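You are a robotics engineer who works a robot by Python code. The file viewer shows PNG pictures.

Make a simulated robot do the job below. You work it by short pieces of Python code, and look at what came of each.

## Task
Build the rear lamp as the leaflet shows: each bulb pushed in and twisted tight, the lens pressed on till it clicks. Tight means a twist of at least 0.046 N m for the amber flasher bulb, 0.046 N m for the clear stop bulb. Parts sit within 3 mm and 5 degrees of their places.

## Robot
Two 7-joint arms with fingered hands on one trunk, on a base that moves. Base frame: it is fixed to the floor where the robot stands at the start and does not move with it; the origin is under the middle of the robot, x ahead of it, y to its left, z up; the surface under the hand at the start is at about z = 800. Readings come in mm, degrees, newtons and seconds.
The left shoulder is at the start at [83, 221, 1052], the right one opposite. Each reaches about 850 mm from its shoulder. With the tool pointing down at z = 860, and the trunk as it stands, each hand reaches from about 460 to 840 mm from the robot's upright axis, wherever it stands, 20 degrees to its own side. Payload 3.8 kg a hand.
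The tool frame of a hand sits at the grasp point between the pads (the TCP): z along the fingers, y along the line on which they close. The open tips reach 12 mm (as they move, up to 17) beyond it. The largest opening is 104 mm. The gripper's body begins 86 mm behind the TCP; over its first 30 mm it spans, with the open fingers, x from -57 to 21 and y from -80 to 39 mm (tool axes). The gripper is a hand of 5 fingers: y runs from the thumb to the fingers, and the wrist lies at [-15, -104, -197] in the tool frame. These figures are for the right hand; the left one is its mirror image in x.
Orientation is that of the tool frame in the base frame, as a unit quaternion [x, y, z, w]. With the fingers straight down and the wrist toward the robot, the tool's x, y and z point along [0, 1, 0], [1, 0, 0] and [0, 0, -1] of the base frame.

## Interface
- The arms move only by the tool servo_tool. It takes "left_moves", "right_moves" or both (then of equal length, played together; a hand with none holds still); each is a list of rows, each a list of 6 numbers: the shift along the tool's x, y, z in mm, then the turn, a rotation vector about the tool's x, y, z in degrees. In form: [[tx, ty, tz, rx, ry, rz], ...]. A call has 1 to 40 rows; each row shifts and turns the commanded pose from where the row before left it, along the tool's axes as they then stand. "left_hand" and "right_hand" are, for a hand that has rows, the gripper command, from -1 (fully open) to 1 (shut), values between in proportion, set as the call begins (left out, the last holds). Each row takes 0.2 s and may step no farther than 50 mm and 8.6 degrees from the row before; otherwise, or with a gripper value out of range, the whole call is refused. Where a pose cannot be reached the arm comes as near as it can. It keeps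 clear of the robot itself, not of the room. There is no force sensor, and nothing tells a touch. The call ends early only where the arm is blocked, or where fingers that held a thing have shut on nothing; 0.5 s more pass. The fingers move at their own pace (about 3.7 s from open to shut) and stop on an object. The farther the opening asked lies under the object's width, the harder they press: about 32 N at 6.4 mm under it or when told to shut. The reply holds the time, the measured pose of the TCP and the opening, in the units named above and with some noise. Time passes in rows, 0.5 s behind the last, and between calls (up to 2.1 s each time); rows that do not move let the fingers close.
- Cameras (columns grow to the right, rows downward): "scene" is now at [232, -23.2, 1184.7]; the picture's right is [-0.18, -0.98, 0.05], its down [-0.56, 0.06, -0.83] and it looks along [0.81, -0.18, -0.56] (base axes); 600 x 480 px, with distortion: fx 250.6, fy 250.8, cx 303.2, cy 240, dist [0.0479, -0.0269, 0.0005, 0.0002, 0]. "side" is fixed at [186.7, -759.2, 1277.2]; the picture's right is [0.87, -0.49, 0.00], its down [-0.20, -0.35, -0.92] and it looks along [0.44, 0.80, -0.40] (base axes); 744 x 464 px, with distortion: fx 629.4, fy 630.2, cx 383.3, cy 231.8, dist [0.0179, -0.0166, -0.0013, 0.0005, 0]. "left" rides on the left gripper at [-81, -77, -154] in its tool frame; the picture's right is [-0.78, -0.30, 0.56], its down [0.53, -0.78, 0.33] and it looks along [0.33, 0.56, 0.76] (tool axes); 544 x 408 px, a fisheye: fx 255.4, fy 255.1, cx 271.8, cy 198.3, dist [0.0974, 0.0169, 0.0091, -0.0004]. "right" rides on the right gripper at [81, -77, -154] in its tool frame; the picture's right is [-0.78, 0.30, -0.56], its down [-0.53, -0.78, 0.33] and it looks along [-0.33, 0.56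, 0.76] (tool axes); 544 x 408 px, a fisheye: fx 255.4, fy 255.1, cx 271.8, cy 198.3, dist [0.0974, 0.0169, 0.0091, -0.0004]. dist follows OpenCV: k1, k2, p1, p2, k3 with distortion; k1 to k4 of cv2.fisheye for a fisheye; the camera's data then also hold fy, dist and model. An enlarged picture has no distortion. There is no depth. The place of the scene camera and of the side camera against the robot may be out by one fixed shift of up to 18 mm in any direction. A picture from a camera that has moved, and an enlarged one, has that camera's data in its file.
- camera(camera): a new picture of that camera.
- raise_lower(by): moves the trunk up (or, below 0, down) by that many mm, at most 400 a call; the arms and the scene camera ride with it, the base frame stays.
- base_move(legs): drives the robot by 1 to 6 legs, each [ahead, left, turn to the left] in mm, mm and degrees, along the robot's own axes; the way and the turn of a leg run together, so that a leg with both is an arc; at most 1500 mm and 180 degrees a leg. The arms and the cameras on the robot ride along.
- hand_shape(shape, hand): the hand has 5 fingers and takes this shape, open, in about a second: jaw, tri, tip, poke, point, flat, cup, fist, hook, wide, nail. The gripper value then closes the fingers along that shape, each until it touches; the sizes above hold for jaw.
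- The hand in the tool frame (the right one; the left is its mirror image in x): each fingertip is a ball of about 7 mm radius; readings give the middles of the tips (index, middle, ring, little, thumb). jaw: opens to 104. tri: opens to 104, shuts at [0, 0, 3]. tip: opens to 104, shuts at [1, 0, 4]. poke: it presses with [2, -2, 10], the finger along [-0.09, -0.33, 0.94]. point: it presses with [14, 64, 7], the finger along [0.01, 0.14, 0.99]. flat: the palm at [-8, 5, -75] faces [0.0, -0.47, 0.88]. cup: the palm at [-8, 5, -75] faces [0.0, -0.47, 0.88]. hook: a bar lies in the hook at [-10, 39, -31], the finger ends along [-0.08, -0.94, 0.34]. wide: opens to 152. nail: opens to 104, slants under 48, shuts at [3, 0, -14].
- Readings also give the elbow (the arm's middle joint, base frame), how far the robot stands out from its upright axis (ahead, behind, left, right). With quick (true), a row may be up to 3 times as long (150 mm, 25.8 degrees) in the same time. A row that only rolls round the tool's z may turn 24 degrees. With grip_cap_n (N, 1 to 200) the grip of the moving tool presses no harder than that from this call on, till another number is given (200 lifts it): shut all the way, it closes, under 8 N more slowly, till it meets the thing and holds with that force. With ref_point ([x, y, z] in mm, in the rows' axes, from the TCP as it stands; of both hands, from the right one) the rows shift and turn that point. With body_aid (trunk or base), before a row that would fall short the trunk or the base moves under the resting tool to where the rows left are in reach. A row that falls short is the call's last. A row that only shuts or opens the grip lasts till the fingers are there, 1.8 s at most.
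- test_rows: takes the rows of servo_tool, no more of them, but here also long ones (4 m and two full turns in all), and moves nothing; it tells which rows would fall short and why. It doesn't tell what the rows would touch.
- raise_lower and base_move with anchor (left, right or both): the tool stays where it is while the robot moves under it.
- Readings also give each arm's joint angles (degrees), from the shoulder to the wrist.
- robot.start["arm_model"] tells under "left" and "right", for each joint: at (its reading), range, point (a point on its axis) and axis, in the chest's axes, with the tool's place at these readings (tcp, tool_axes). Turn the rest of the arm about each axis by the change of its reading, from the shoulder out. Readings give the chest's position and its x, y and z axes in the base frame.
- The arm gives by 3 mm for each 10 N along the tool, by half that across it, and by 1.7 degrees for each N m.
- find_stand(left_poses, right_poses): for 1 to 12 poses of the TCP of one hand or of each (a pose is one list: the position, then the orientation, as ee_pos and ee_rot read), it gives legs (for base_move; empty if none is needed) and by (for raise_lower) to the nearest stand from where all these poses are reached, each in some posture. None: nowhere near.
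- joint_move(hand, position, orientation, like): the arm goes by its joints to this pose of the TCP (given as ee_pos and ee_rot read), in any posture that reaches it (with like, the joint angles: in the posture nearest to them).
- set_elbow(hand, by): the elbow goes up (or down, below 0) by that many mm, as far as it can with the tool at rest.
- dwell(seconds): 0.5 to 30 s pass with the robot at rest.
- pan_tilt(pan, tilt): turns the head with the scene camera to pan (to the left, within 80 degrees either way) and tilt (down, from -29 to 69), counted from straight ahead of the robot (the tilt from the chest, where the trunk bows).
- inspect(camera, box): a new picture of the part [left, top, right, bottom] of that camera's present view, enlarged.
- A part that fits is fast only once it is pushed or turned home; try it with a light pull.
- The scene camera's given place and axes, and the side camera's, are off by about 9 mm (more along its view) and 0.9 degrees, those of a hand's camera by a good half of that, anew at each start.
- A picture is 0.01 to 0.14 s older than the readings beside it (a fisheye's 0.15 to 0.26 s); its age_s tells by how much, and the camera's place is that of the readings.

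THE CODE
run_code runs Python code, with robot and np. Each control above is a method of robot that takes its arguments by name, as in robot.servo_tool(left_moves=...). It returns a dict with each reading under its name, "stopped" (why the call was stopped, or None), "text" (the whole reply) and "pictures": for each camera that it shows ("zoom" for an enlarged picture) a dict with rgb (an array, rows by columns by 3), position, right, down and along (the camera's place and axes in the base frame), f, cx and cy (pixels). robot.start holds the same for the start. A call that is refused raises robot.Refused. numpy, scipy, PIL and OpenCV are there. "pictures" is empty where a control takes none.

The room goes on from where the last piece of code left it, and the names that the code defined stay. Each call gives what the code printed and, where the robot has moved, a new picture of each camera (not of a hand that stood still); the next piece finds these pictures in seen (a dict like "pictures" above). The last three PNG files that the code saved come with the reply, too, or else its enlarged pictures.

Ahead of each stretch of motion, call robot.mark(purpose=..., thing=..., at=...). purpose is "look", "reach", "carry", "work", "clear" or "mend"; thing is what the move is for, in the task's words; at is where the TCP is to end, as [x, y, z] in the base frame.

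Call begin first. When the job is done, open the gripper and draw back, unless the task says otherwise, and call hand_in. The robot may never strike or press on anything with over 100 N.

Request:
begin()

```text
The code runs in /workdir/runs/start0.
time_s: 0.0
left_ee_pos: [609.6, 111.7, 1116.8]
left_ee_rot: [0.707, 0.707, 0.0, 0.0]
left_finger_gap: 103.8
left_shape: jaw
left_fingertips: [[-5.2, 57.9, 2.8], [11.5, 59.4, 4.3], [28.5, 59.7, 0.5], [42.6, 57.6, -19.1], [0.3, -58.1, 1.3]]
left_joint angles: [102.0, 16.9, -36.5, 82.7, 42.0, -115.2, 35.6]
left_elbow: [370.6, 288.5, 1062.0]
right_ee_pos: [445.6, -309.0, 1029.3]
right_ee_rot: [0.707, 0.707, 0.0, 0.0]
right_finger_gap: 103.8
right_shape: jaw
right_fingertips: [[6.0, 58.0, 2.8], [-10.9, 59.0, 4.4], [-27.9, 58.6, 0.0], [-42.8, 56.5, -18.6], [0.6, -59.0, 1.8]]
right_joint angles: [39.5, 110.6, 2.1, 127.9, 99.9, -69.4, 38.7]
right_elbow: [66.4, -492.2, 1158.3]
trunk travel left (down, up): [-142.0, 315.0]
robot x, y, heading: [-0.5, -1.9, 0.1]
stands out: [685.0, 316.0, 365.0, 572.0]
chest position: [44.6, 1.2, 1062.6]
chest axes: [[0.9667, 0.0, -0.2558], [0.0, 1.0, 0.0001], [0.2558, -0.0001, 0.9667]]
head pan, tilt: [-10.9, 19.4]
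at 0 s; pictures: scene, right, left, side
```

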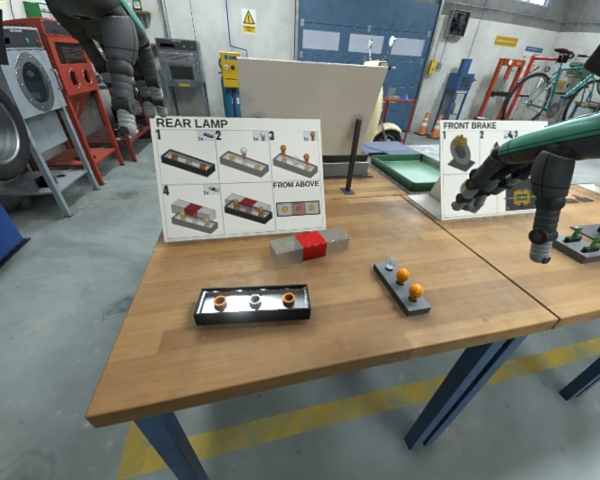

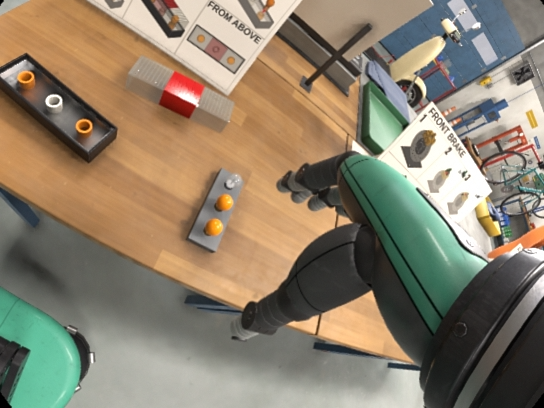

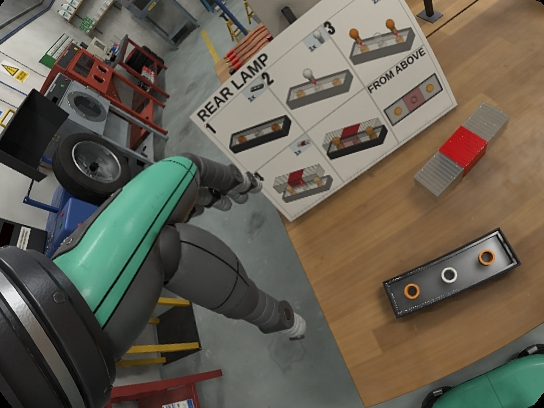

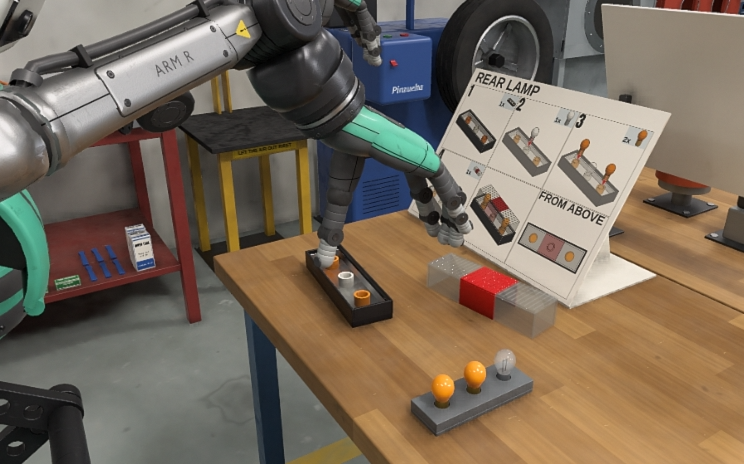

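```python
from PIL import Image
import cv2, json
print(robot.start.keys())
print({k:(v if k!='rgb' else v.shape) for k,v in robot.start['pictures']['scene'].items()})
print(robot.start['arm_model'])
Z={}
def zoom(cam,box,name):
    r=robot.inspect(camera=cam,box=box)
    p=r['pictures']['zoom']; Z[name]=p
    Image.fromarray(p['rgb']).save(name+'.png')
    return p
p=zoom('scene',[145,110,335,250],'leaf')
print({k:(v if k!='rgb' else v.shape) for k,v in p.items()})
p=zoom('left',[180,0,470,225],'leaf2')
p=zoom('side',[410,60,680,310],'leaf3')
```

```text
dict_keys(['stopped', 'text', 'time_s', 'left_ee_pos', 'left_ee_rot', 'left_finger_gap', 'left_shape', 'left_fingertips', 'left_joint angles', 'left_elbow', 'right_ee_pos', 'right_ee_rot', 'right_finger_gap', 'right_shape', 'right_fingertips', 'right_joint angles', 'right_elbow', 'trunk travel left (down, up)', 'robot x, y, heading', 'stands out', 'chest position', 'chest axes', 'head pan, tilt', 'pictures', 'arm_model'])
{'position': array([ 232. ,  -23.2, 1184.7]), 'right': array([-0.183 , -0.9819,  0.0484]), 'down': array([-0.5569,  0.063 , -0.8282]), 'along': array([ 0.8102, -0.1785, -0.5583]), 'f': 250.6, 'cx': 303.2, 'cy': 240.0, 'fy': 250.8, 'dist': array([ 0.0479, -0.0269,  0.0005,  0.0002,  0.    ]), 'model': 'radial', 'age_s': 0.04, 'rgb': (480, 600, 3)}
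{'left': {'at': [101.97, 16.89, -36.47, 82.68, 42.03, -115.16, 35.62], 'range': [[-66.0, 170.0], [-23.0, 147.0], [-147.0, 147.0], [2.0, 144.0], [-164.0, 164.0], [-115.0, 115.0], [-172.0, 172.0]], 'point': [[39.6, 152.1, 0.2], [39.6, 221.2, 0.2], [121.6, 246.6, 17.6], [313.0, 289.2, 82.6], [353.2, 244.5, 173.6], [380.2, 127.0, 361.2], [423.4, 127.0, 327.2]], 'axis': [[0.0, -1.0, 0.0001], [-0.2078, 0.0001, 0.9782], [-0.936, -0.2905, -0.1988], [0.352, -0.7696, -0.5328], [-0.121, 0.527, -0.8412], [-0.36, -0.813, -0.4576], [-0.7859, -0.0001, 0.6184]], 'slides': [False, False, False, False, False, False, False], 'tcp': [531.5, 112.0, 197.2], 'tool_axes': [[-0.0001, 1.0, -0.0001], [0.9668, 0.0002, 0.2555], [0.2555, -0.0001, -0.9668]]}, 'right': {'at': [39.53, 110.61, 2.11, 127.9, 99.94, -69.38, 38.72], 'range': [[-66.0, 170.0], [-23.0, 147.0], [-147.0, 147.0], [2.0, 144.0], [-164.0, 164.0], [-115.0, 115.0], [-172.0, 172.0]], 'point': [[39.6, -152.0, 0.2], [39.6, -221.0, 0.2], [20.0, -303.0, 24.0], [-3.7, -494.0, 99.1], [81.1, -454.2, 154.9], [243.6, -323.6, 234.3], [286.8, -323.6, 200.3]], 'axis': [[0.0, -1.0, 0.0001], [-0.7711, 0.0, -0.6367], [-0.2242, -0.936, 0.2715], [-0.624, 0.3519, 0.6977], [0.7284, 0.5853, 0.3563], [0.3865, -0.7803, 0.4917], [0.786, -0.0001, -0.6182]], 'slides': [False, False, False, False, False, False, False], 'tcp': [395.0, -308.6, 70.4], 'tool_axes': [[0.0002, 1.0, 0.0001], [0.9667, -0.0003, 0.2557], [0.2557, 0.0, -0.9667]]}}
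{'position': array([ 232. ,  -23.2, 1184.7]), 'right': array([-0.183 , -0.9819,  0.0484]), 'down': array([-0.5569,  0.063 , -0.8282]), 'along': array([ 0.8102, -0.1785, -0.5583]), 'f': 800.8, 'cx': 498.3, 'cy': 428.8, 'age_s': 0.04, 'rgb': (479, 600, 3)}
at 0 s; pictures: leaf.png, leaf2.png, leaf3.png
```

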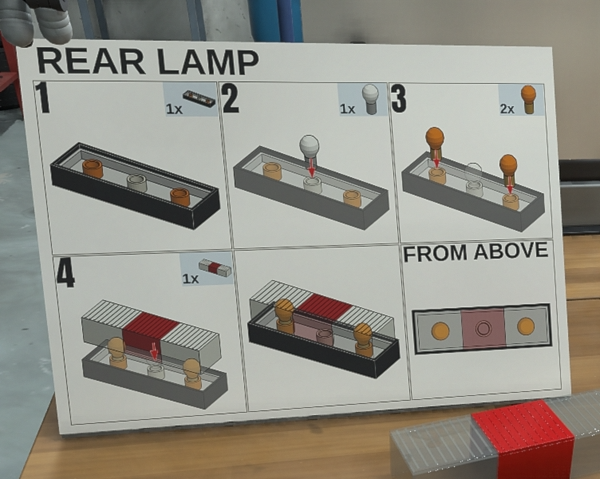

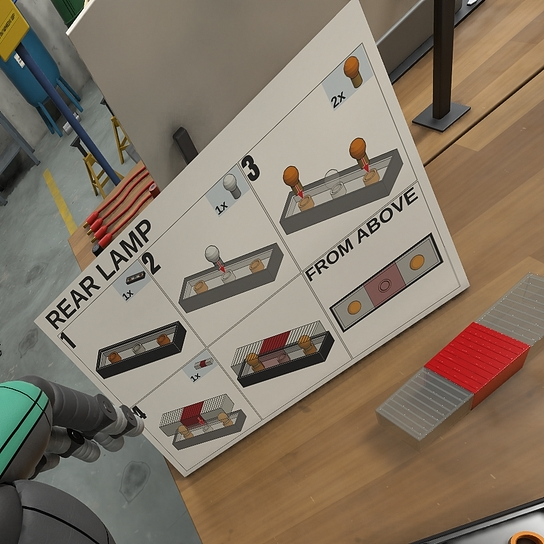

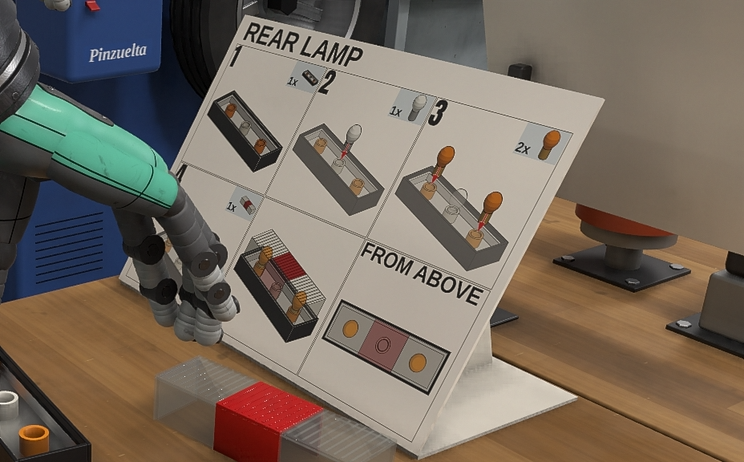

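```python
p=zoom('scene',[185,255,320,355],'s_h')
p=zoom('scene',[355,245,450,321],'s_b')
p=zoom('scene',[260,205,360,285],'s_l')
```

```text
at 0 s; pictures: s_h.png, s_b.png, s_l.png
```

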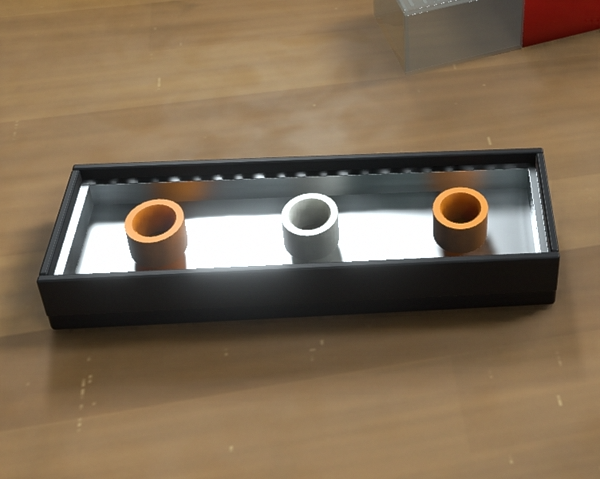

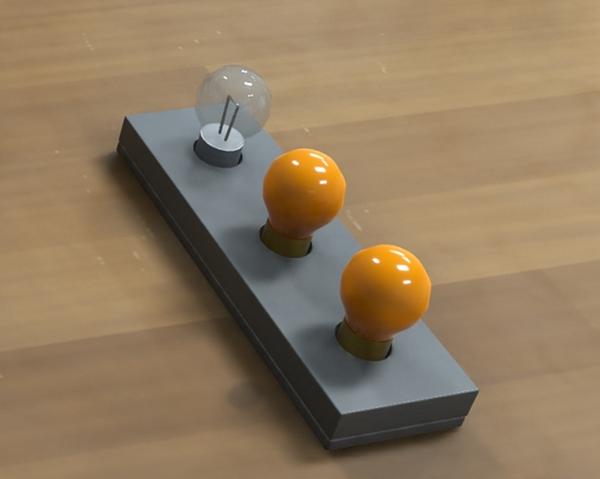

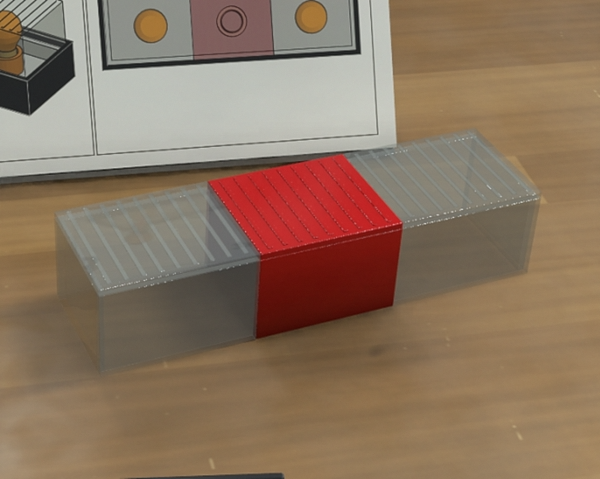

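```python
p=zoom('side',[280,240,424,330],'d_h')
p=zoom('side',[395,340,555,440],'d_b')
p=zoom('side',[410,245,570,345],'d_l')
```

```text
at 0 s; pictures: d_h.png, d_b.png, d_l.png
```

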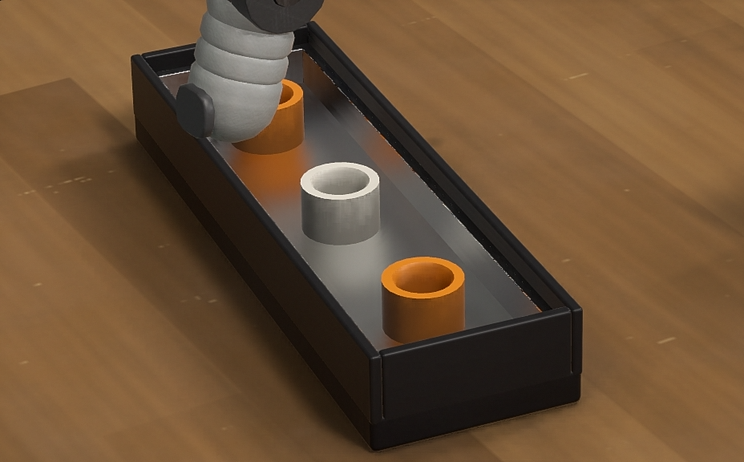

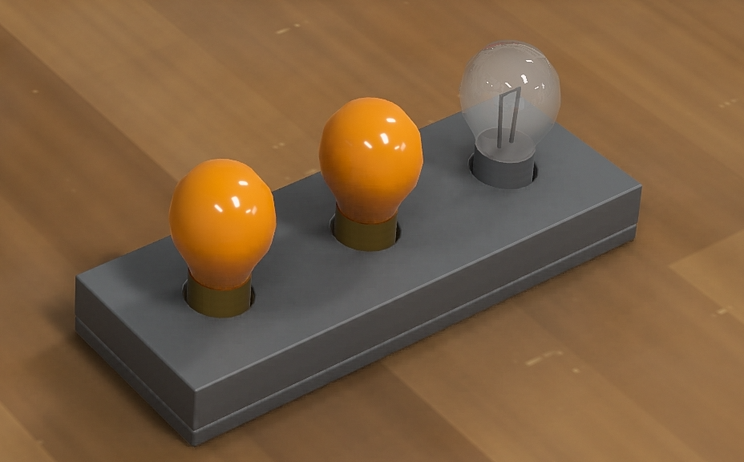

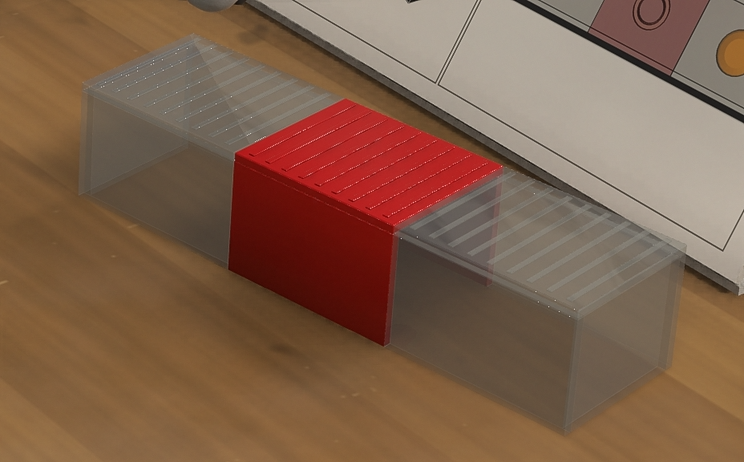

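```python
p=zoom('left',[375,195,530,350],'l_h')
p=zoom('right',[165,160,265,260],'r_b')
p=zoom('right',[0,45,125,170],'r_h')
```

```text
at 0 s; pictures: l_h.png, r_b.png, r_h.png
```

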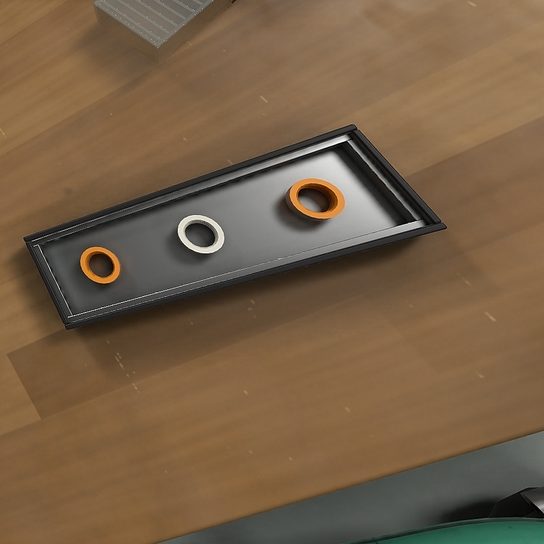

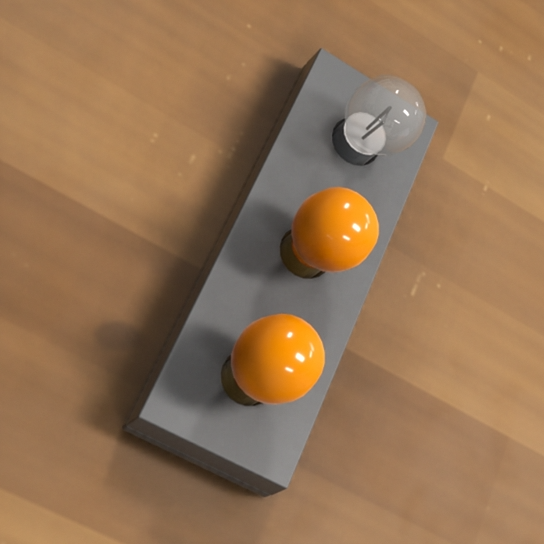

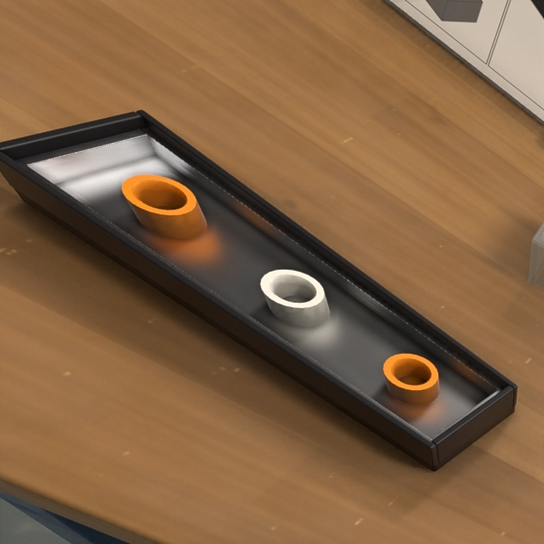

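```python
from scipy.spatial.transform import Rotation as Rot
from scipy.optimize import least_squares
np.set_printoptions(precision=2,suppress=True,linewidth=160)
CAM={}
for k in Z: CAM[k]={'s':'scene','d':'side','l':'left','r':'right'}[k[0]]
def zoom(cam,box,name,save=True):
    r=robot.inspect(camera=cam,box=[int(round(b)) for b in box])
    p=r['pictures']['zoom']; Z[name]=p; CAM[name]=cam
    if save: Image.fromarray(p['rgb']).save(name+'.png')
    return p
zoom('left',[400,90,520,210],'l_l'); zoom('right',[120,35,245,160],'r_l')
corr={c:np.zeros(6) for c in ['scene','side','left','right']}
def campose(name,cr=None):
    p=Z[name]; c=(cr or corr)[CAM[name]]
    R=np.array([p['right'],p['down'],p['along']]).T
    U,_,Vt=np.linalg.svd(R); R=U@Vt
    return np.array(p['position'])+R@c[:3], R@Rot.from_rotvec(np.radians(c[3:])).as_matrix()
def proj(name,X,cr=None):
    p=Z[name]; C,R=campose(name,cr); q=(np.asarray(X,float)-C)@R
    return np.stack([p['f']*q[...,0]/q[...,2]+p['cx'],p['f']*q[...,1]/q[...,2]+p['cy']],-1)
def ray(name,uv,cr=None):
    p=Z[name]; C,R=campose(name,cr); d=R@np.array([(uv[0]-p['cx'])/p['f'],(uv[1]-p['cy'])/p['f'],1]); return C,d/np.linalg.norm(d)
def tri(obs,cr=None):
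    A=np.zeros((3,3));b=np.zeros(3)
    for n,uv in obs.items():
        C,d=ray(n,uv,cr); M=np.eye(3)-np.outer(d,d); A+=M;b+=M@C
    return np.linalg.solve(A,b)
def onz(name,uv,z):
    C,d=ray(name,uv); return C+d*(z-C[2])/d[2]
OBS={
'SL':{'s_h':(155.5,218.5),'l_h':(100,265),'r_h':(159,194)},
'SM':{'s_h':(310,213),'d_h':(340,181),'l_h':(201,234),'r_h':(292,288)},
'SR':{'s_h':(460,206.5),'d_h':(423,276.5),'l_h':(316,199),'r_h':(411,372)},
'Hfl':{'s_h':(74,165),'l_h':(24,238),'r_h':(141,110)},
'Hfr':{'s_h':(543,148),'d_h':(582,309),'l_h':(355,124),'r_h':(518,387)},
'Hnr':{'s_h':(560,253),'d_h':(372,357),'l_h':(446,227),'r_h':(435,447)},
'Hnl':{'s_h':(38,278),'d_h':(132,55),'l_h':(66,326)},
'BC':{'s_b':(234,102),'d_b':(511,95),'r_b':(386,115)},
'B1':{'s_b':(304,190),'d_b':(371,153),'r_b':(336,229)},
'B2':{'s_b':(386,289),'d_b':(222,216),'r_b':(278,358)},
'Tfl':{'s_b':(126,116),'r_b':(322,48)},
'Tnl':{'s_b':(341,413),'d_b':(77,276),'r_b':(139,417)},
'Tnr':{'s_b':(479,390),'d_b':(195,391),'r_b':(287,489)},
'Tfr':{'d_b':(641,185),'r_b':(437,122)},
'Tnr0':{'s_b':(461,426),'d_b':(195,447)},
'Tnl0':{'s_b':(330,449),'d_b':(76,333),'r_b':(124,431)},
'Rfl':{'s_l':(208,182),'d_l':(347,99)},
'Rfr':{'s_l':(344,155),'d_l':(503,167)},
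'Rnr':{'s_l':(402,224),'d_l':(394,225)},
'Rnl':{'s_l':(259,255),'d_l':(235,153)},
'Rnl0':{'s_l':(257,338),'d_l':(229,268)},
'Rnr0':{'s_l':(393,305),'d_l':(385,346)},
}
KNOWN=[]  # (picture, uv, X, sigma_px)
def BA(verbose=True):
    global corr,P
    cams=list(corr); names=list(OBS)
    x0=np.concatenate([corr[c] for c in cams]+[tri(OBS[n]) for n in names])
    sig={'scene':[9,9,11,.6,.6,.6],'side':[9,9,11,.6,.6,.6],'left':[3,3,4,.35,.35,.35],'right':[3,3,4,.35,.35,.35]}
    def res(x):
        cr={c:x[6*i:6*i+6] for i,c in enumerate(cams)}; r=[cr[c]/sig[c] for c in cams]
        for j,n in enumerate(names):
            X=x[24+3*j:27+3*j]
            for pn,uv in OBS[n].items(): r.append((proj(pn,X,cr)-uv)/1.5)
        for pn,uv,X,s in KNOWN: r.append((proj(pn,X,cr)-uv)/s)
        return np.concatenate(r)
    s=least_squares(res,x0,loss='soft_l1',f_scale=2)
    corr={c:s.x[6*i:6*i+6] for i,c in enumerate(cams)}
    P={n:s.x[24+3*j:27+3*j] for j,n in enumerate(names)}
    cov=np.linalg.inv(s.jac.T@s.jac); sd=np.sqrt(np.diag(cov))
    if verbose:
        for i,c in enumerate(cams): print(c,corr[c],sd[6*i:6*i+6])
        for j,n in enumerate(names): print(n,P[n],sd[24+3*j:27+3*j],{pn:round(float(np.linalg.norm(proj(pn,P[n])-uv)),1) for pn,uv in OBS[n].items()})
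BA()
for k in Z: print(k,Z[k]['f'],Z[k]['cx'],Z[k]['cy'],Z[k]['position'])
```

```text
scene [-2.58  8.36 -8.95 -0.4  -0.2   0.11] [3.96 3.79 3.33 0.36 0.36 0.28]
side [-1.07  4.37  4.74 -0.4   0.51  0.32] [4.32 5.33 7.93 0.34 0.25 0.34]
left [ 0.01 -1.22 -1.94  0.02  0.05 -0.11] [2.79 2.57 3.09 0.31 0.32 0.27]
right [-0.26 -0.61  0.74  0.15  0.04 -0.09] [2.45 2.58 2.96 0.29 0.27 0.24]
SL [554.07  56.35 829.75] [3.36 3.49 6.16] {'s_h': 0.4, 'l_h': 0.7, 'r_h': 0.2}
SM [549.18  -5.18 828.8 ] [3.27 3.05 5.97] {'s_h': 0.2, 'd_h': 1.0, 'l_h': 0.6, 'r_h': 1.1}
SR [543.99 -66.88 828.79] [3.2  2.77 5.82] {'s_h': 0.2, 'd_h': 0.6, 'l_h': 0.6, 'r_h': 0.8}
Hfl [587.71  91.78 831.26] [3.65 3.84 6.33] {'s_h': 0.3, 'l_h': 0.4, 'r_h': 0.3}
Hfr [ 570.9  -107.61  831.3 ] [3.36 2.7  5.76] {'s_h': 0.8, 'd_h': 0.4, 'l_h': 0.9, 'r_h': 0.7}
Hnr [ 510.78 -102.4   831.9 ] [3.02 2.69 5.7 ] {'s_h': 0.8, 'd_h': 1.5, 'l_h': 0.5, 'r_h': 2.2}
Hnl [528.05  96.69 831.76] [3.28 3.83 6.24] {'s_h': 0.0, 'd_h': 0.5, 'l_h': 1.1}
BC [ 605.97 -302.57  840.44] [3.67 3.36 5.54] {'s_b': 1.1, 'd_b': 0.7, 'r_b': 0.4}
B1 [ 560.89 -304.67  840.64] [3.33 3.34 5.47] {'s_b': 0.8, 'd_b': 0.2, 'r_b': 0.6}
B2 [ 515.76 -306.9   840.88] [3.07 3.34 5.41] {'s_b': 0.9, 'd_b': 0.2, 'r_b': 0.8}
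Tfl [ 629.81 -277.71  817.59] [4.11 3.33 6.12] {'s_b': 0.0, 'r_b': 0.0}
Tnl [ 490.13 -284.61  818.1 ] [2.97 3.22 5.63] {'s_b': 0.5, 'd_b': 0.3, 'r_b': 0.8}
Tnr [ 492.28 -331.82  818.01] [3.02 3.57 5.62] {'s_b': 0.6, 'd_b': 0.1, 'r_b': 0.7}
Tfr [ 631.47 -324.58  817.72] [3.93 3.62 5.81] {'d_b': 0.0, 'r_b': 0.0}
Tnr0 [ 492.78 -331.82  801.41] [3.06 3.61 5.81] {'s_b': 0.8, 'd_b': 0.6}
Tnl0 [ 489.7  -285.53  801.99] [3.   3.26 5.8 ] {'s_b': 0.9, 'd_b': 0.5, 'r_b': 0.6}
Rfl [ 729.34 -106.42  842.6 ] [4.78 2.9  5.98] {'s_l': 0.3, 'd_l': 0.2}
Rfr [ 742.29 -166.89  842.97] [4.9  2.93 5.93] {'s_l': 0.4, 'd_l': 0.3}
Rnr [ 690.41 -178.51  842.8 ] [4.37 2.86 5.78] {'s_l': 0.6, 'd_l': 0.4}
Rnl [ 676.66 -118.06  842.53] [4.25 2.79 5.83] {'s_l': 0.0, 'd_l': 0.0}
Rnl0 [ 676.05 -118.97  801.97] [4.27 2.85 6.27] {'s_l': 0.1, 'd_l': 0.1}
Rnr0 [ 690.46 -178.94  801.38] [4.4  2.93 6.24] {'s_l': 0.3, 'd_l': 0.2}
leaf 800.8 498.3 428.8 [ 232.   -23.2 1184.7]
leaf2 364.8 157.3 443.1 [ 532.1   31.3 1270.5]
leaf3 1166.1 73.4 317.0 [ 186.7 -759.2 1277.2]
s_h 1122.8 524.8 -49.0 [ 232.   -23.2 1184.7]
s_b 1587.8 -322.0 -30.9 [ 232.   -23.2 1184.7]
s_l 1503.6 259.4 209.6 [ 232.   -23.2 1184.7]
d_h 3232.3 532.7 -42.2 [ 186.7 -759.2 1277.2]
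d_b 2911.0 -51.4 -499.4 [ 186.7 -759.2 1277.2]
d_l 2908.5 -120.4 -60.9 [ 186.7 -759.2 1277.2]
l_h 528.8 -222.4 50.9 [ 532.1   31.3 1270.5]
r_b 1308.9 578.6 207.3 [ 367.5 -227.3 1183.1]
r_h 569.9 899.8 560.2 [ 367.5 -227.3 1183.1]
l_l 712.6 -380.3 452.8 [ 532.1   31.3 1270.5]
r_l 872.9 631.8 675.8 [ 367.5 -227.3 1183.1]
at 0 s; pictures: l_l.png, r_l.png
```

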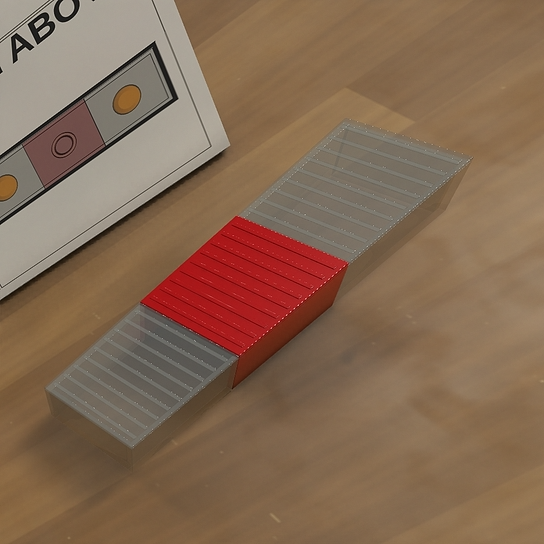

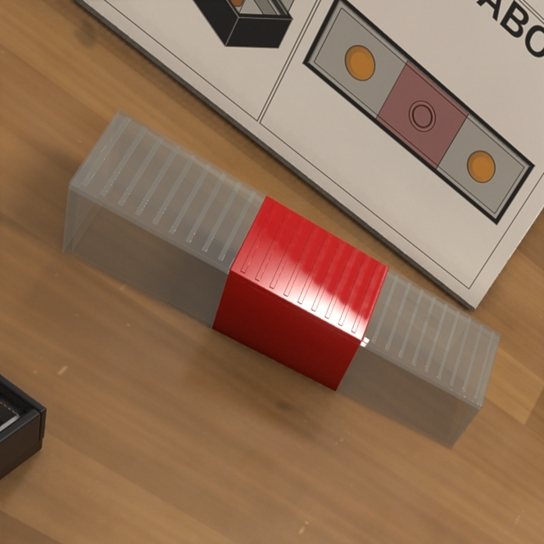

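```python
OBS['Rfl'].update({'l_l':(140,305),'r_l':(268,196)})
OBS['Rfr'].update({'l_l':(238,215),'r_l':(388,266)})
OBS['Rnr'].update({'l_l':(349,263),'r_l':(361,344)})
OBS['Rnl'].update({'l_l':(238,357),'r_l':(230,272)})
OBS['Rnl0'].update({'l_l':(233,389),'r_l':(213,327)})
OBS['Rnr0'].update({'l_l':(334,303),'r_l':(337,390)})
OBS['Lfl']={'s_l':(56,213),'d_l':(193,35),'l_l':(45,391),'r_l':(120,111)}
OBS['Lnl']={'s_l':(101,294),'d_l':(82,85),'l_l':(133,449),'r_l':(69,187)}
OBS['Lfr']={'s_l':(473,129),'d_l':(687,243),'l_l':(344,119),'r_l':(501,333)}
OBS['Lnr']={'s_l':(541,195),'d_l':(577,313),'l_l':(473,158),'r_l':(482,407)}
OBS['Cbr']={'s_l':(397,145),'l_l':(230,146),'r_l':(474,307),'leaf3':(418,456)}
OBS['Cdot1']={'s_l':(151,25),'r_l':(360,62),'leaf3':(350,328)}
OBS['Cdot2']={'s_l':(231.5,20.5),'r_l':(422,116),'l_l':(64,144),'leaf3':(383,345)}
OBS['Cdot3']={'s_l':(311,16),'r_l':(481,166),'l_l':(127,100),'leaf3':(417,363)}
OBS['Ctr']={'leaf':(552,47),'leaf3':(604,99)}
OBS['Ctl']={'leaf3':(245,14),'leaf2':(35,319)}
CAM['leaf']='scene';CAM['leaf2']='left';CAM['leaf3']='side'
BA()
st=robot.start
def pose(r,h): return np.array(r[h+'_ee_pos']),Rot.from_quat(r[h+'_ee_rot']).as_matrix()
def tips(r,h):
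    p,R=pose(r,h); return p+np.array(r[h+'_fingertips'])@R.T
def overlay(name,pts,rad=7,out=None,col=(0,255,0)):
    im=Z[name]['rgb'].copy(); C,R=campose(name)
    for X in pts:
        X=np.asarray(X,float); d=(X-C)/np.linalg.norm(X-C); a=np.cross(d,[0,0.1,1]);a/=np.linalg.norm(a);b=np.cross(d,a)
        t=np.linspace(0,2*np.pi,40)[:,None]
        uv=proj(name,X+rad*(np.cos(t)*a+np.sin(t)*b))
        cv2.polylines(im,[np.round(uv*16).astype(np.int32)],True,col,1,cv2.LINE_AA,4)
    Image.fromarray(im).save((out or name)+'.png')
zoom('side',[305,180,485,290],'d_f');overlay('d_f',tips(st,'right'))
zoom('scene',[440,170,570,275],'s_f');overlay('s_f',tips(st,'right'))
zoom('right',[190,160,380,350],'r_f');overlay('r_f',tips(st,'right'))
```

```text
scene [ -4.91   9.   -10.05  -0.43  -0.1   -0.05] [3.04 3.2  3.1  0.26 0.26 0.24]
side [-0.71  3.64  1.3  -0.52  0.49  0.2 ] [3.98 4.67 7.51 0.27 0.24 0.27]
left [ 0.73 -1.53 -1.62  0.02 -0.18  0.06] [2.76 2.48 2.91 0.26 0.28 0.23]
right [-0.57 -1.02 -0.    0.13  0.1  -0.24] [2.37 2.53 2.71 0.25 0.25 0.22]
SL [554.58  58.21 827.26] [3.3  3.33 5.47] {'s_h': 0.5, 'l_h': 0.4, 'r_h': 0.2}
SM [549.85  -3.66 826.09] [3.22 2.96 5.39] {'s_h': 0.3, 'd_h': 1.1, 'l_h': 0.7, 'r_h': 1.7}
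SR [544.71 -65.73 826.18] [3.16 2.72 5.34] {'s_h': 0.3, 'd_h': 0.6, 'l_h': 0.7, 'r_h': 0.8}
Hfl [588.34  93.84 828.74] [3.55 3.61 5.55] {'s_h': 0.2, 'l_h': 0.6, 'r_h': 0.1}
Hfr [ 571.82 -106.71  828.82] [3.29 2.66 5.32] {'s_h': 0.5, 'd_h': 0.3, 'l_h': 0.5, 'r_h': 0.6}
Hnr [ 511.38 -101.44  829.32] [2.99 2.63 5.27] {'s_h': 1.2, 'd_h': 1.6, 'l_h': 0.9, 'r_h': 2.0}
Hnl [528.58  98.8  828.75] [3.22 3.61 5.47] {'s_h': 0.3, 'd_h': 0.9, 'l_h': 1.5}
BC [ 607.34 -302.95  838.59] [3.56 3.31 5.26] {'s_b': 1.0, 'd_b': 0.7, 'r_b': 0.5}
B1 [ 561.97 -305.12  838.78] [3.27 3.29 5.21] {'s_b': 0.7, 'd_b': 0.2, 'r_b': 0.6}
B2 [ 516.56 -307.42  839.02] [3.04 3.28 5.18] {'s_b': 0.9, 'd_b': 0.1, 'r_b': 0.9}
Tfl [ 631.15 -277.9   815.66] [3.96 3.27 5.71] {'s_b': 0.2, 'r_b': 0.2}
Tnl [ 490.72 -285.07  816.01] [2.96 3.16 5.38] {'s_b': 0.6, 'd_b': 0.3, 'r_b': 0.9}
Tnr [ 492.92 -332.62  816.07] [3.   3.49 5.39] {'s_b': 0.5, 'd_b': 0.1, 'r_b': 0.6}
Tfr [ 633.1  -325.09  815.74] [3.8  3.55 5.52] {'d_b': 0.0, 'r_b': 0.0}
Tnr0 [ 493.42 -332.7   799.38] [3.04 3.53 5.57] {'s_b': 0.9, 'd_b': 0.7}
Tnl0 [ 490.28 -286.05  799.79] [2.99 3.2  5.54] {'s_b': 1.0, 'd_b': 0.5, 'r_b': 0.8}
Rfl [ 731.05 -105.44  840.23] [4.54 2.8  5.41] {'s_l': 0.2, 'd_l': 0.8, 'l_l': 2.9, 'r_l': 1.1}
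Rfr [ 744.6  -166.04  840.85] [4.66 2.85 5.41] {'s_l': 0.8, 'd_l': 0.8, 'l_l': 0.8, 'r_l': 1.9}
Rnr [ 691.92 -178.33  840.65] [4.18 2.81 5.33] {'s_l': 0.9, 'd_l': 1.2, 'l_l': 0.7, 'r_l': 2.8}
Rnl [ 678.01 -117.56  840.19] [4.06 2.72 5.32] {'s_l': 1.0, 'd_l': 0.8, 'l_l': 0.3, 'r_l': 2.2}
Rnl0 [ 677.61 -118.24  799.52] [4.12 2.8  5.75] {'s_l': 0.5, 'd_l': 0.2, 'l_l': 0.4, 'r_l': 1.1}
Rnr0 [ 692.04 -178.92  799.37] [4.25 2.89 5.76] {'s_l': 1.1, 'd_l': 0.7, 'l_l': 1.6, 'r_l': 1.1}
Lfl [715.32 -41.84 840.08] [4.42 2.92 5.43] {'s_l': 0.5, 'd_l': 0.4, 'l_l': 2.9, 'r_l': 0.8}
Lnl [661.99 -54.56 839.83] [3.94 2.81 5.33] {'s_l': 0.9, 'd_l': 1.5, 'l_l': 0.5, 'r_l': 0.8}
Lfr [ 760.5  -228.98  840.59] [4.82 3.08 5.43] {'s_l': 1.1, 'd_l': 0.7, 'l_l': 0.0, 'r_l': 0.4}
Lnr [ 706.77 -241.96  840.1 ] [4.33 3.06 5.36] {'s_l': 0.7, 'd_l': 0.9, 'l_l': 1.6, 'r_l': 0.8}
Cbr [ 805.71 -209.39  803.92] [5.41 3.16 5.96] {'s_l': 1.7, 'l_l': 1.2, 'r_l': 1.7, 'leaf3': 1.8}
Cdot1 [833.33 -94.31 860.14] [5.71 2.98 5.46] {'s_l': 0.0, 'r_l': 0.2, 'leaf3': 0.3}
Cdot2 [ 835.02 -132.33  859.69] [5.61 2.94 5.42] {'s_l': 0.5, 'r_l': 0.5, 'l_l': 0.7, 'leaf3': 0.4}
Cdot3 [ 835.73 -170.16  859.77] [5.61 3.   5.41] {'s_l': 0.6, 'r_l': 0.3, 'l_l': 0.3, 'leaf3': 0.9}
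Ctr [ 956.9  -205.13 1065.24] [7.05 3.33 4.05] {'leaf': 0.6, 'leaf3': 0.5}
Ctl [ 941.01  213.47 1067.2 ] [8.35 6.13 4.63] {'leaf3': 0.5, 'leaf2': 0.6}
at 0 s; pictures: d_f.png, s_f.png, r_f.png
```

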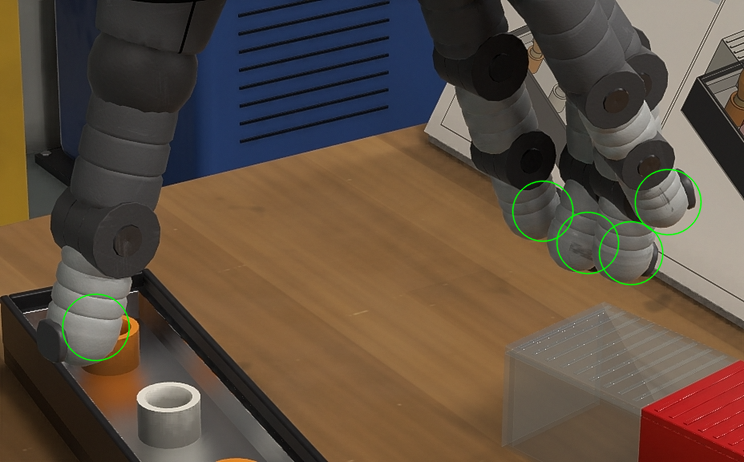

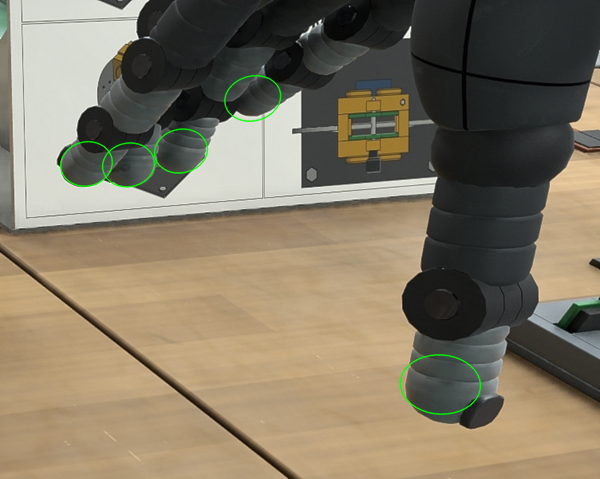

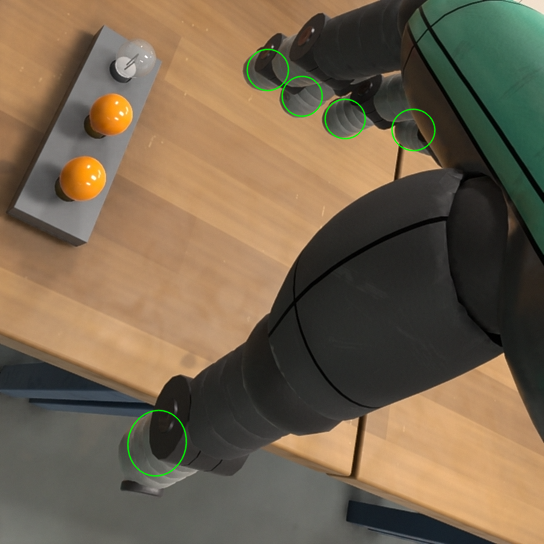

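```python
R0=np.array([[0,1,0],[1,0,0],[0,0,-1.]]).T
def Ryaw(a): return Rot.from_euler('z',a,degrees=True).as_matrix()@R0
def yawof(R): return np.degrees(np.arctan2(R[1,1],R[0,1]))
CMD={'right':pose(st,'right'),'left':pose(st,'left')}
def rows_from(poses,h='right'):
    p,R=CMD[h]; rows=[]
    for q,Q in poses:
        rows.append([float(v) for v in np.r_[R.T@(np.asarray(q)-p),np.degrees(Rot.from_matrix(R.T@Q).as_rotvec())]]); p,R=np.asarray(q,float),Q
    return rows
def test(poses,h='right'):
    r=robot.test_rows(**{h+'_moves':rows_from(poses,h)}); print(r['text']); return r
for y0 in (75,90):
  for S in ('SM','SL','SR'):
    s=P[S]
    ps=[([607,-303,890],Ryaw(y0)),([607,-303,841],Ryaw(y0)),([607,-303,890],Ryaw(y0)),([s[0],s[1],890],Ryaw(y0+10))]+[([s[0],s[1],848],Ryaw(a)) for a in range(y0+10,-91,-15)]
    print(y0,S,[round(yawof(q[1])) for q in ps]); r=test(ps)
print(r.keys())
r=test([([711,-142,890],Ryaw(13)),([711,-142,830],Ryaw(13)),([711,-142,910],Ryaw(13)),([550,-4,910],Ryaw(-4.7)),([550,-4,850],Ryaw(-4.7))])
```

```text
75 SM [75, 75, 75, 85, 85, 70, 55, 40, 25, 10, -5, -20, -35, -50, -65, -80]
right hand would fall short: row 10, 11, 12, 13, 14, 15, 16 (row 10: joint 1, 2 at its end (1 is at the shoulder); short by 1.0 mm and 7.0 degrees; another posture of the arm reaches the last pose; with body_aid the robot looks for a place from which the rows are in reach)
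right fingertips at the last pose, as now bent (base frame): [[565.0, -59.0, 845.0], [548.0, -63.0, 844.0], [531.0, -66.0, 848.0], [516.0, -67.0, 867.0], [538.0, 55.0, 846.0]]
75 SL [75, 75, 75, 85, 85, 70, 55, 40, 25, 10, -5, -20, -35, -50, -65, -80]
right hand would fall short: row 4, 5, 6, 7, 8, 9, 10, 11, 12, 13, 14, 15, 16 (row 4: joint 1, 2 at its end (1 is at the shoulder); short by 67.0 mm and 2.0 degrees; another posture of the arm reaches the last pose; with body_aid the robot looks for a place from which the rows are in reach)
right fingertips at the last pose, as now bent (base frame): [[569.0, 2.0, 845.0], [553.0, -2.0, 844.0], [536.0, -5.0, 848.0], [521.0, -5.0, 867.0], [543.0, 117.0, 846.0]]
75 SR [75, 75, 75, 85, 85, 70, 55, 40, 25, 10, -5, -20, -35, -50, -65, -80]
right hand would fall short: row 13, 14, 15, 16 (row 13: joint 1, 2 at its end (1 is at the shoulder); short by 1.0 mm and 16.0 degrees; another posture of the arm reaches the last pose; with body_aid the robot looks for a place from which the rows are in reach)
right fingertips at the last pose, as now bent (base frame): [[559.0, -121.0, 845.0], [543.0, -125.0, 844.0], [526.0, -128.0, 848.0], [511.0, -129.0, 867.0], [533.0, -7.0, 846.0]]
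90 SM [90, 90, 90, 100, 100, 85, 70, 55, 40, 25, 10, -5, -20, -35, -50, -65, -80]
right hand would fall short: row 4, 5, 6, 11, 12, 13, 14, 15, 16, 17 (row 4: joint 1, 2 at its end (1 is at the shoulder); short by 30.0 mm and 1.0 degrees; another posture of the arm reaches the last pose; with body_aid the robot looks for a place from which the rows are in reach)
right fingertips at the last pose, as now bent (base frame): [[565.0, -60.0, 845.0], [548.0, -63.0, 844.0], [531.0, -66.0, 848.0], [516.0, -67.0, 867.0], [538.0, 55.0, 846.0]]
90 SL [90, 90, 90, 100, 100, 85, 70, 55, 40, 25, 10, -5, -20, -35, -50, -65, -80]
right hand would fall short: row 4, 5, 6, 7, 8, 9, 10, 11, 12, 13, 14, 15, 16, 17 (row 4: joint 1, 2 at its end (1 is at the shoulder); short by 103.0 mm and 2.0 degrees; another posture of the arm reaches the last pose; with body_aid the robot looks for a place from which the rows are in reach)
right fingertips at the last pose, as now bent (base frame): [[569.0, 2.0, 845.0], [553.0, -2.0, 844.0], [536.0, -4.0, 848.0], [521.0, -5.0, 867.0], [543.0, 117.0, 846.0]]
90 SR [90, 90, 90, 100, 100, 85, 70, 55, 40, 25, 10, -5, -20, -35, -50, -65, -80]
right hand would fall short: row 14, 15, 16, 17 (row 14: joint 1, 2 at its end (1 is at the shoulder); short by 1.0 mm and 16.0 degrees; another posture of the arm reaches the last pose; with body_aid the robot looks for a place from which the rows are in reach)
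right fingertips at the last pose, as now bent (base frame): [[559.0, -121.0, 845.0], [543.0, -125.0, 844.0], [526.0, -128.0, 848.0], [511.0, -129.0, 867.0], [533.0, -7.0, 846.0]]
dict_keys(['stopped', 'text', 'right hand would fall short', 'right fingertips at the last pose, as now bent (base frame)', 'pictures'])
right hand would fall short: row 4, 5 (row 4: joint 1, 2 at its end (1 is at the shoulder); short by 75.0 mm and 7.0 degrees; another posture of the arm reaches the last pose; with body_aid the robot looks for a place from which the rows are in reach)
right fingertips at the last pose, as now bent (base frame): [[607.0, -2.0, 847.0], [607.0, -20.0, 846.0], [605.0, -36.0, 850.0], [602.0, -51.0, 869.0], [490.0, 1.0, 848.0]]
at 0 s; pictures: scene, side
```

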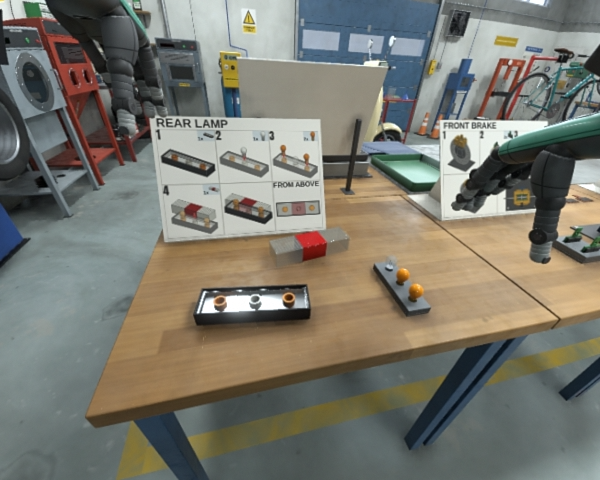

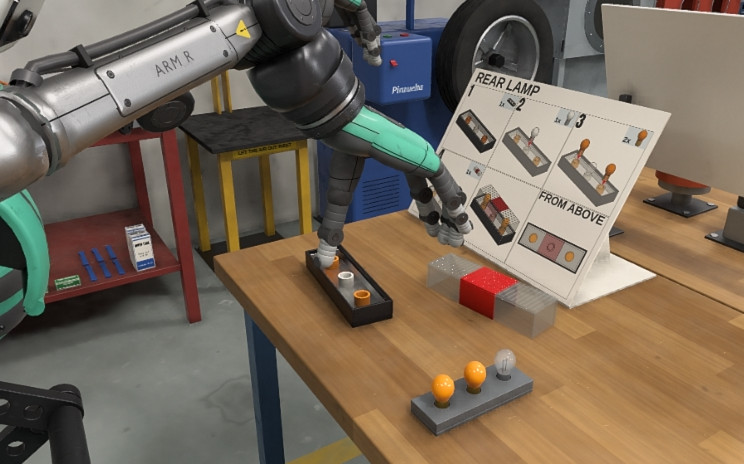

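```python
AM=st['arm_model']
def fk(q,h='right',rd=None,full=False):
    rd=rd or st
    m=AM[h]; R=np.eye(3); t=np.zeros(3); pts=[]
    for i in range(7):
        a=np.array(m['axis'][i]);a=a/np.linalg.norm(a); pt=np.array(m['point'][i])
        pts.append(R@pt+t)
        Ri=Rot.from_rotvec(a*np.radians(q[i]-m['at'][i])).as_matrix()
        t=t+R@(pt-Ri@pt); R=R@Ri
    Cp=np.array(rd['chest position']); CR=np.array(rd['chest axes']).T
    p=Cp+CR@(R@np.array(m['tcp'])+t); Q=CR@R@np.array(m['tool_axes']).T
    if full: return p,Q,[Cp+CR@x for x in pts]
    return p,Q
print(fk(st['right_joint angles']))
def ik(p,Q,q0,h='right',w=0.02,rd=None):
    rg=np.array(AM[h]['range']); mid=rg.mean(1); hw=(rg[:,1]-rg[:,0])/2
    q0=np.clip(q0,rg[:,0]+.1,rg[:,1]-.1)
    def res(q):
        a,A=fk(q,h,rd); return np.r_[a-p,5*np.degrees(Rot.from_matrix(A.T@Q).as_rotvec()),w*(q-q0),1.0*((q-mid)/hw)**4]
    s=least_squares(res,q0,bounds=(rg[:,0],rg[:,1])); return s.x,np.linalg.norm(s.fun[:6])
for q0 in ([90,60,-30,80,60,-90,60],[60,70,-10,90,90,-70,90]):
    q,e=ik(np.array([607,-303,890]),Ryaw(80),np.array(q0,float)); print('pick',q,e,fk(q,full=True)[2][3])
for S in ('SM','SL','SR'):
    qq=q
    for a in range(120,-61,-20):
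        qq,e=ik(np.r_[P[S][:2],848],Ryaw(a),qq); print(S,a,qq.round(0),round(e,1),fk(qq,full=True)[2][3].round(0))
def quat(R): return [float(v) for v in Rot.from_matrix(R).as_quat()]
ps=[[607,-303,840]+quat(Ryaw(80)),[517,-307,840]+quat(Ryaw(80)),[555,58,848]+quat(Ryaw(100)),[555,58,848]+quat(Ryaw(-10)),[545,-66,848]+quat(Ryaw(100)),[711,-142,830]+quat(Ryaw(13))]
print(robot.find_stand(right_poses=ps)['text'])
```

```text
(array([ 444.47, -307.58, 1029.32]), array([[ 0.,  1., -0.],
       [ 1., -0., -0.],
       [-0., -0., -1.]]))
pick [ 78.66  43.76 -34.14  65.07  91.14 -99.57 -64.87] 0.019578831570919587 [ 293.41 -409.82  976.62]
pick [ 79.04  44.16 -35.09  65.07  91.87 -99.14 -64.88] 0.029997691515877216 [ 292.84 -411.06  978.19]
SM 120 [ 83.  15. -54.  68.  95. -98. -71.] 0.0 [ 357. -274.  963.]
SM 100 [ 80.  23. -55.  80.  91. -86. -51.] 0.0 [ 344. -311.  953.]
SM 80 [ 78.  28. -56.  91.  83. -77. -28.] 0.0 [ 330. -337.  946.]
SM 60 [ 76.  31. -57. 100.  70. -73.  -2.] 0.0 [ 321. -351.  942.]
SM 40 [ 76.  31. -59. 106.  55. -76.  23.] 0.0 [ 320. -351.  940.]
SM 20 [ 78.  29. -62. 109.  43. -85.  47.] 0.0 [ 328. -339.  943.]
SM 0 [ 82.  25. -67. 108.  37. -96.  68.] 0.0 [ 342. -318.  955.]
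SM -20 [  89.   20.  -75.  103.   39. -105.   90.] 0.0 [ 358. -293.  982.]
SM -40 [  99.   15.  -85.   95.   50. -111.  112.] 0.0 [ 372. -265. 1024.]
SM -60 [ 108.    8.  -95.   84.   67. -112.  132.] 0.0 [ 376. -231. 1069.]
SL 120 [ 86.   5. -55.  58.  92. -95. -71.] 0.0 [ 366. -222.  974.]
SL 100 [ 83.  13. -57.  73.  88. -84. -49.] 0.0 [ 358. -261.  958.]
SL 80 [ 80.  18. -58.  85.  78. -76. -25.] 0.0 [ 349. -288.  948.]
SL 60 [ 79.  21. -59.  94.  65. -73.   1.] 0.0 [ 343. -301.  943.]
SL 40 [ 79.  21. -62.  99.  51. -77.  27.] 0.0 [ 343. -299.  941.]
SL 20 [ 81.  18. -65. 101.  40. -86.  50.] 0.0 [ 349. -285.  947.]
SL 0 [ 85.  14. -71.  98.  36. -96.  71.] 0.0 [ 359. -262.  962.]
SL -20 [  91.    8.  -77.   92.   39. -105.   92.] 0.0 [ 369. -234.  990.]
SL -40 [  99.    2.  -85.   82.   50. -110.  112.] 0.0 [ 375. -202. 1028.]
SL -60 [ 107.   -5.  -94.   69.   66. -112.  129.] 0.0 [ 371. -166. 1062.]
SR 120 [  81.   25.  -53.   74.   98. -100.  -73.] 0.0 [ 342. -320.  959.]
SR 100 [ 79.  32. -53.  85.  96. -87. -54.] 0.0 [ 324. -355.  954.]
SR 80 [ 76.  38. -53.  96.  88. -77. -32.] 0.0 [ 306. -381.  951.]
SR 60 [ 74.  42. -54. 105.  76. -72.  -7.] 0.0 [ 293. -396.  949.]
SR 40 [ 74.  42. -55. 112.  61. -74.  19.] 0.0 [ 290. -399.  947.]
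SR 20 [ 75.  40. -58. 115.  48. -82.  43.] 0.0 [ 298. -389.  946.]
SR 0 [ 79.  36. -64. 115.  40. -94.  65.] 0.0 [ 314. -371.  953.]
SR -20 [  86.   31.  -71.  111.   39. -104.   86.] 0.0 [ 335. -348.  975.]
SR -40 [  96.   26.  -82.  105.   49. -111.  109.] 0.0 [ 355. -323. 1015.]
SR -60 [ 108.   20.  -94.   95.   65. -112.  131.] 0.0 [ 367. -292. 1064.]
legs: [[75.0, 0.0, 0.0]]
by: 0.0
at 0 s; pictures: scene, side
```

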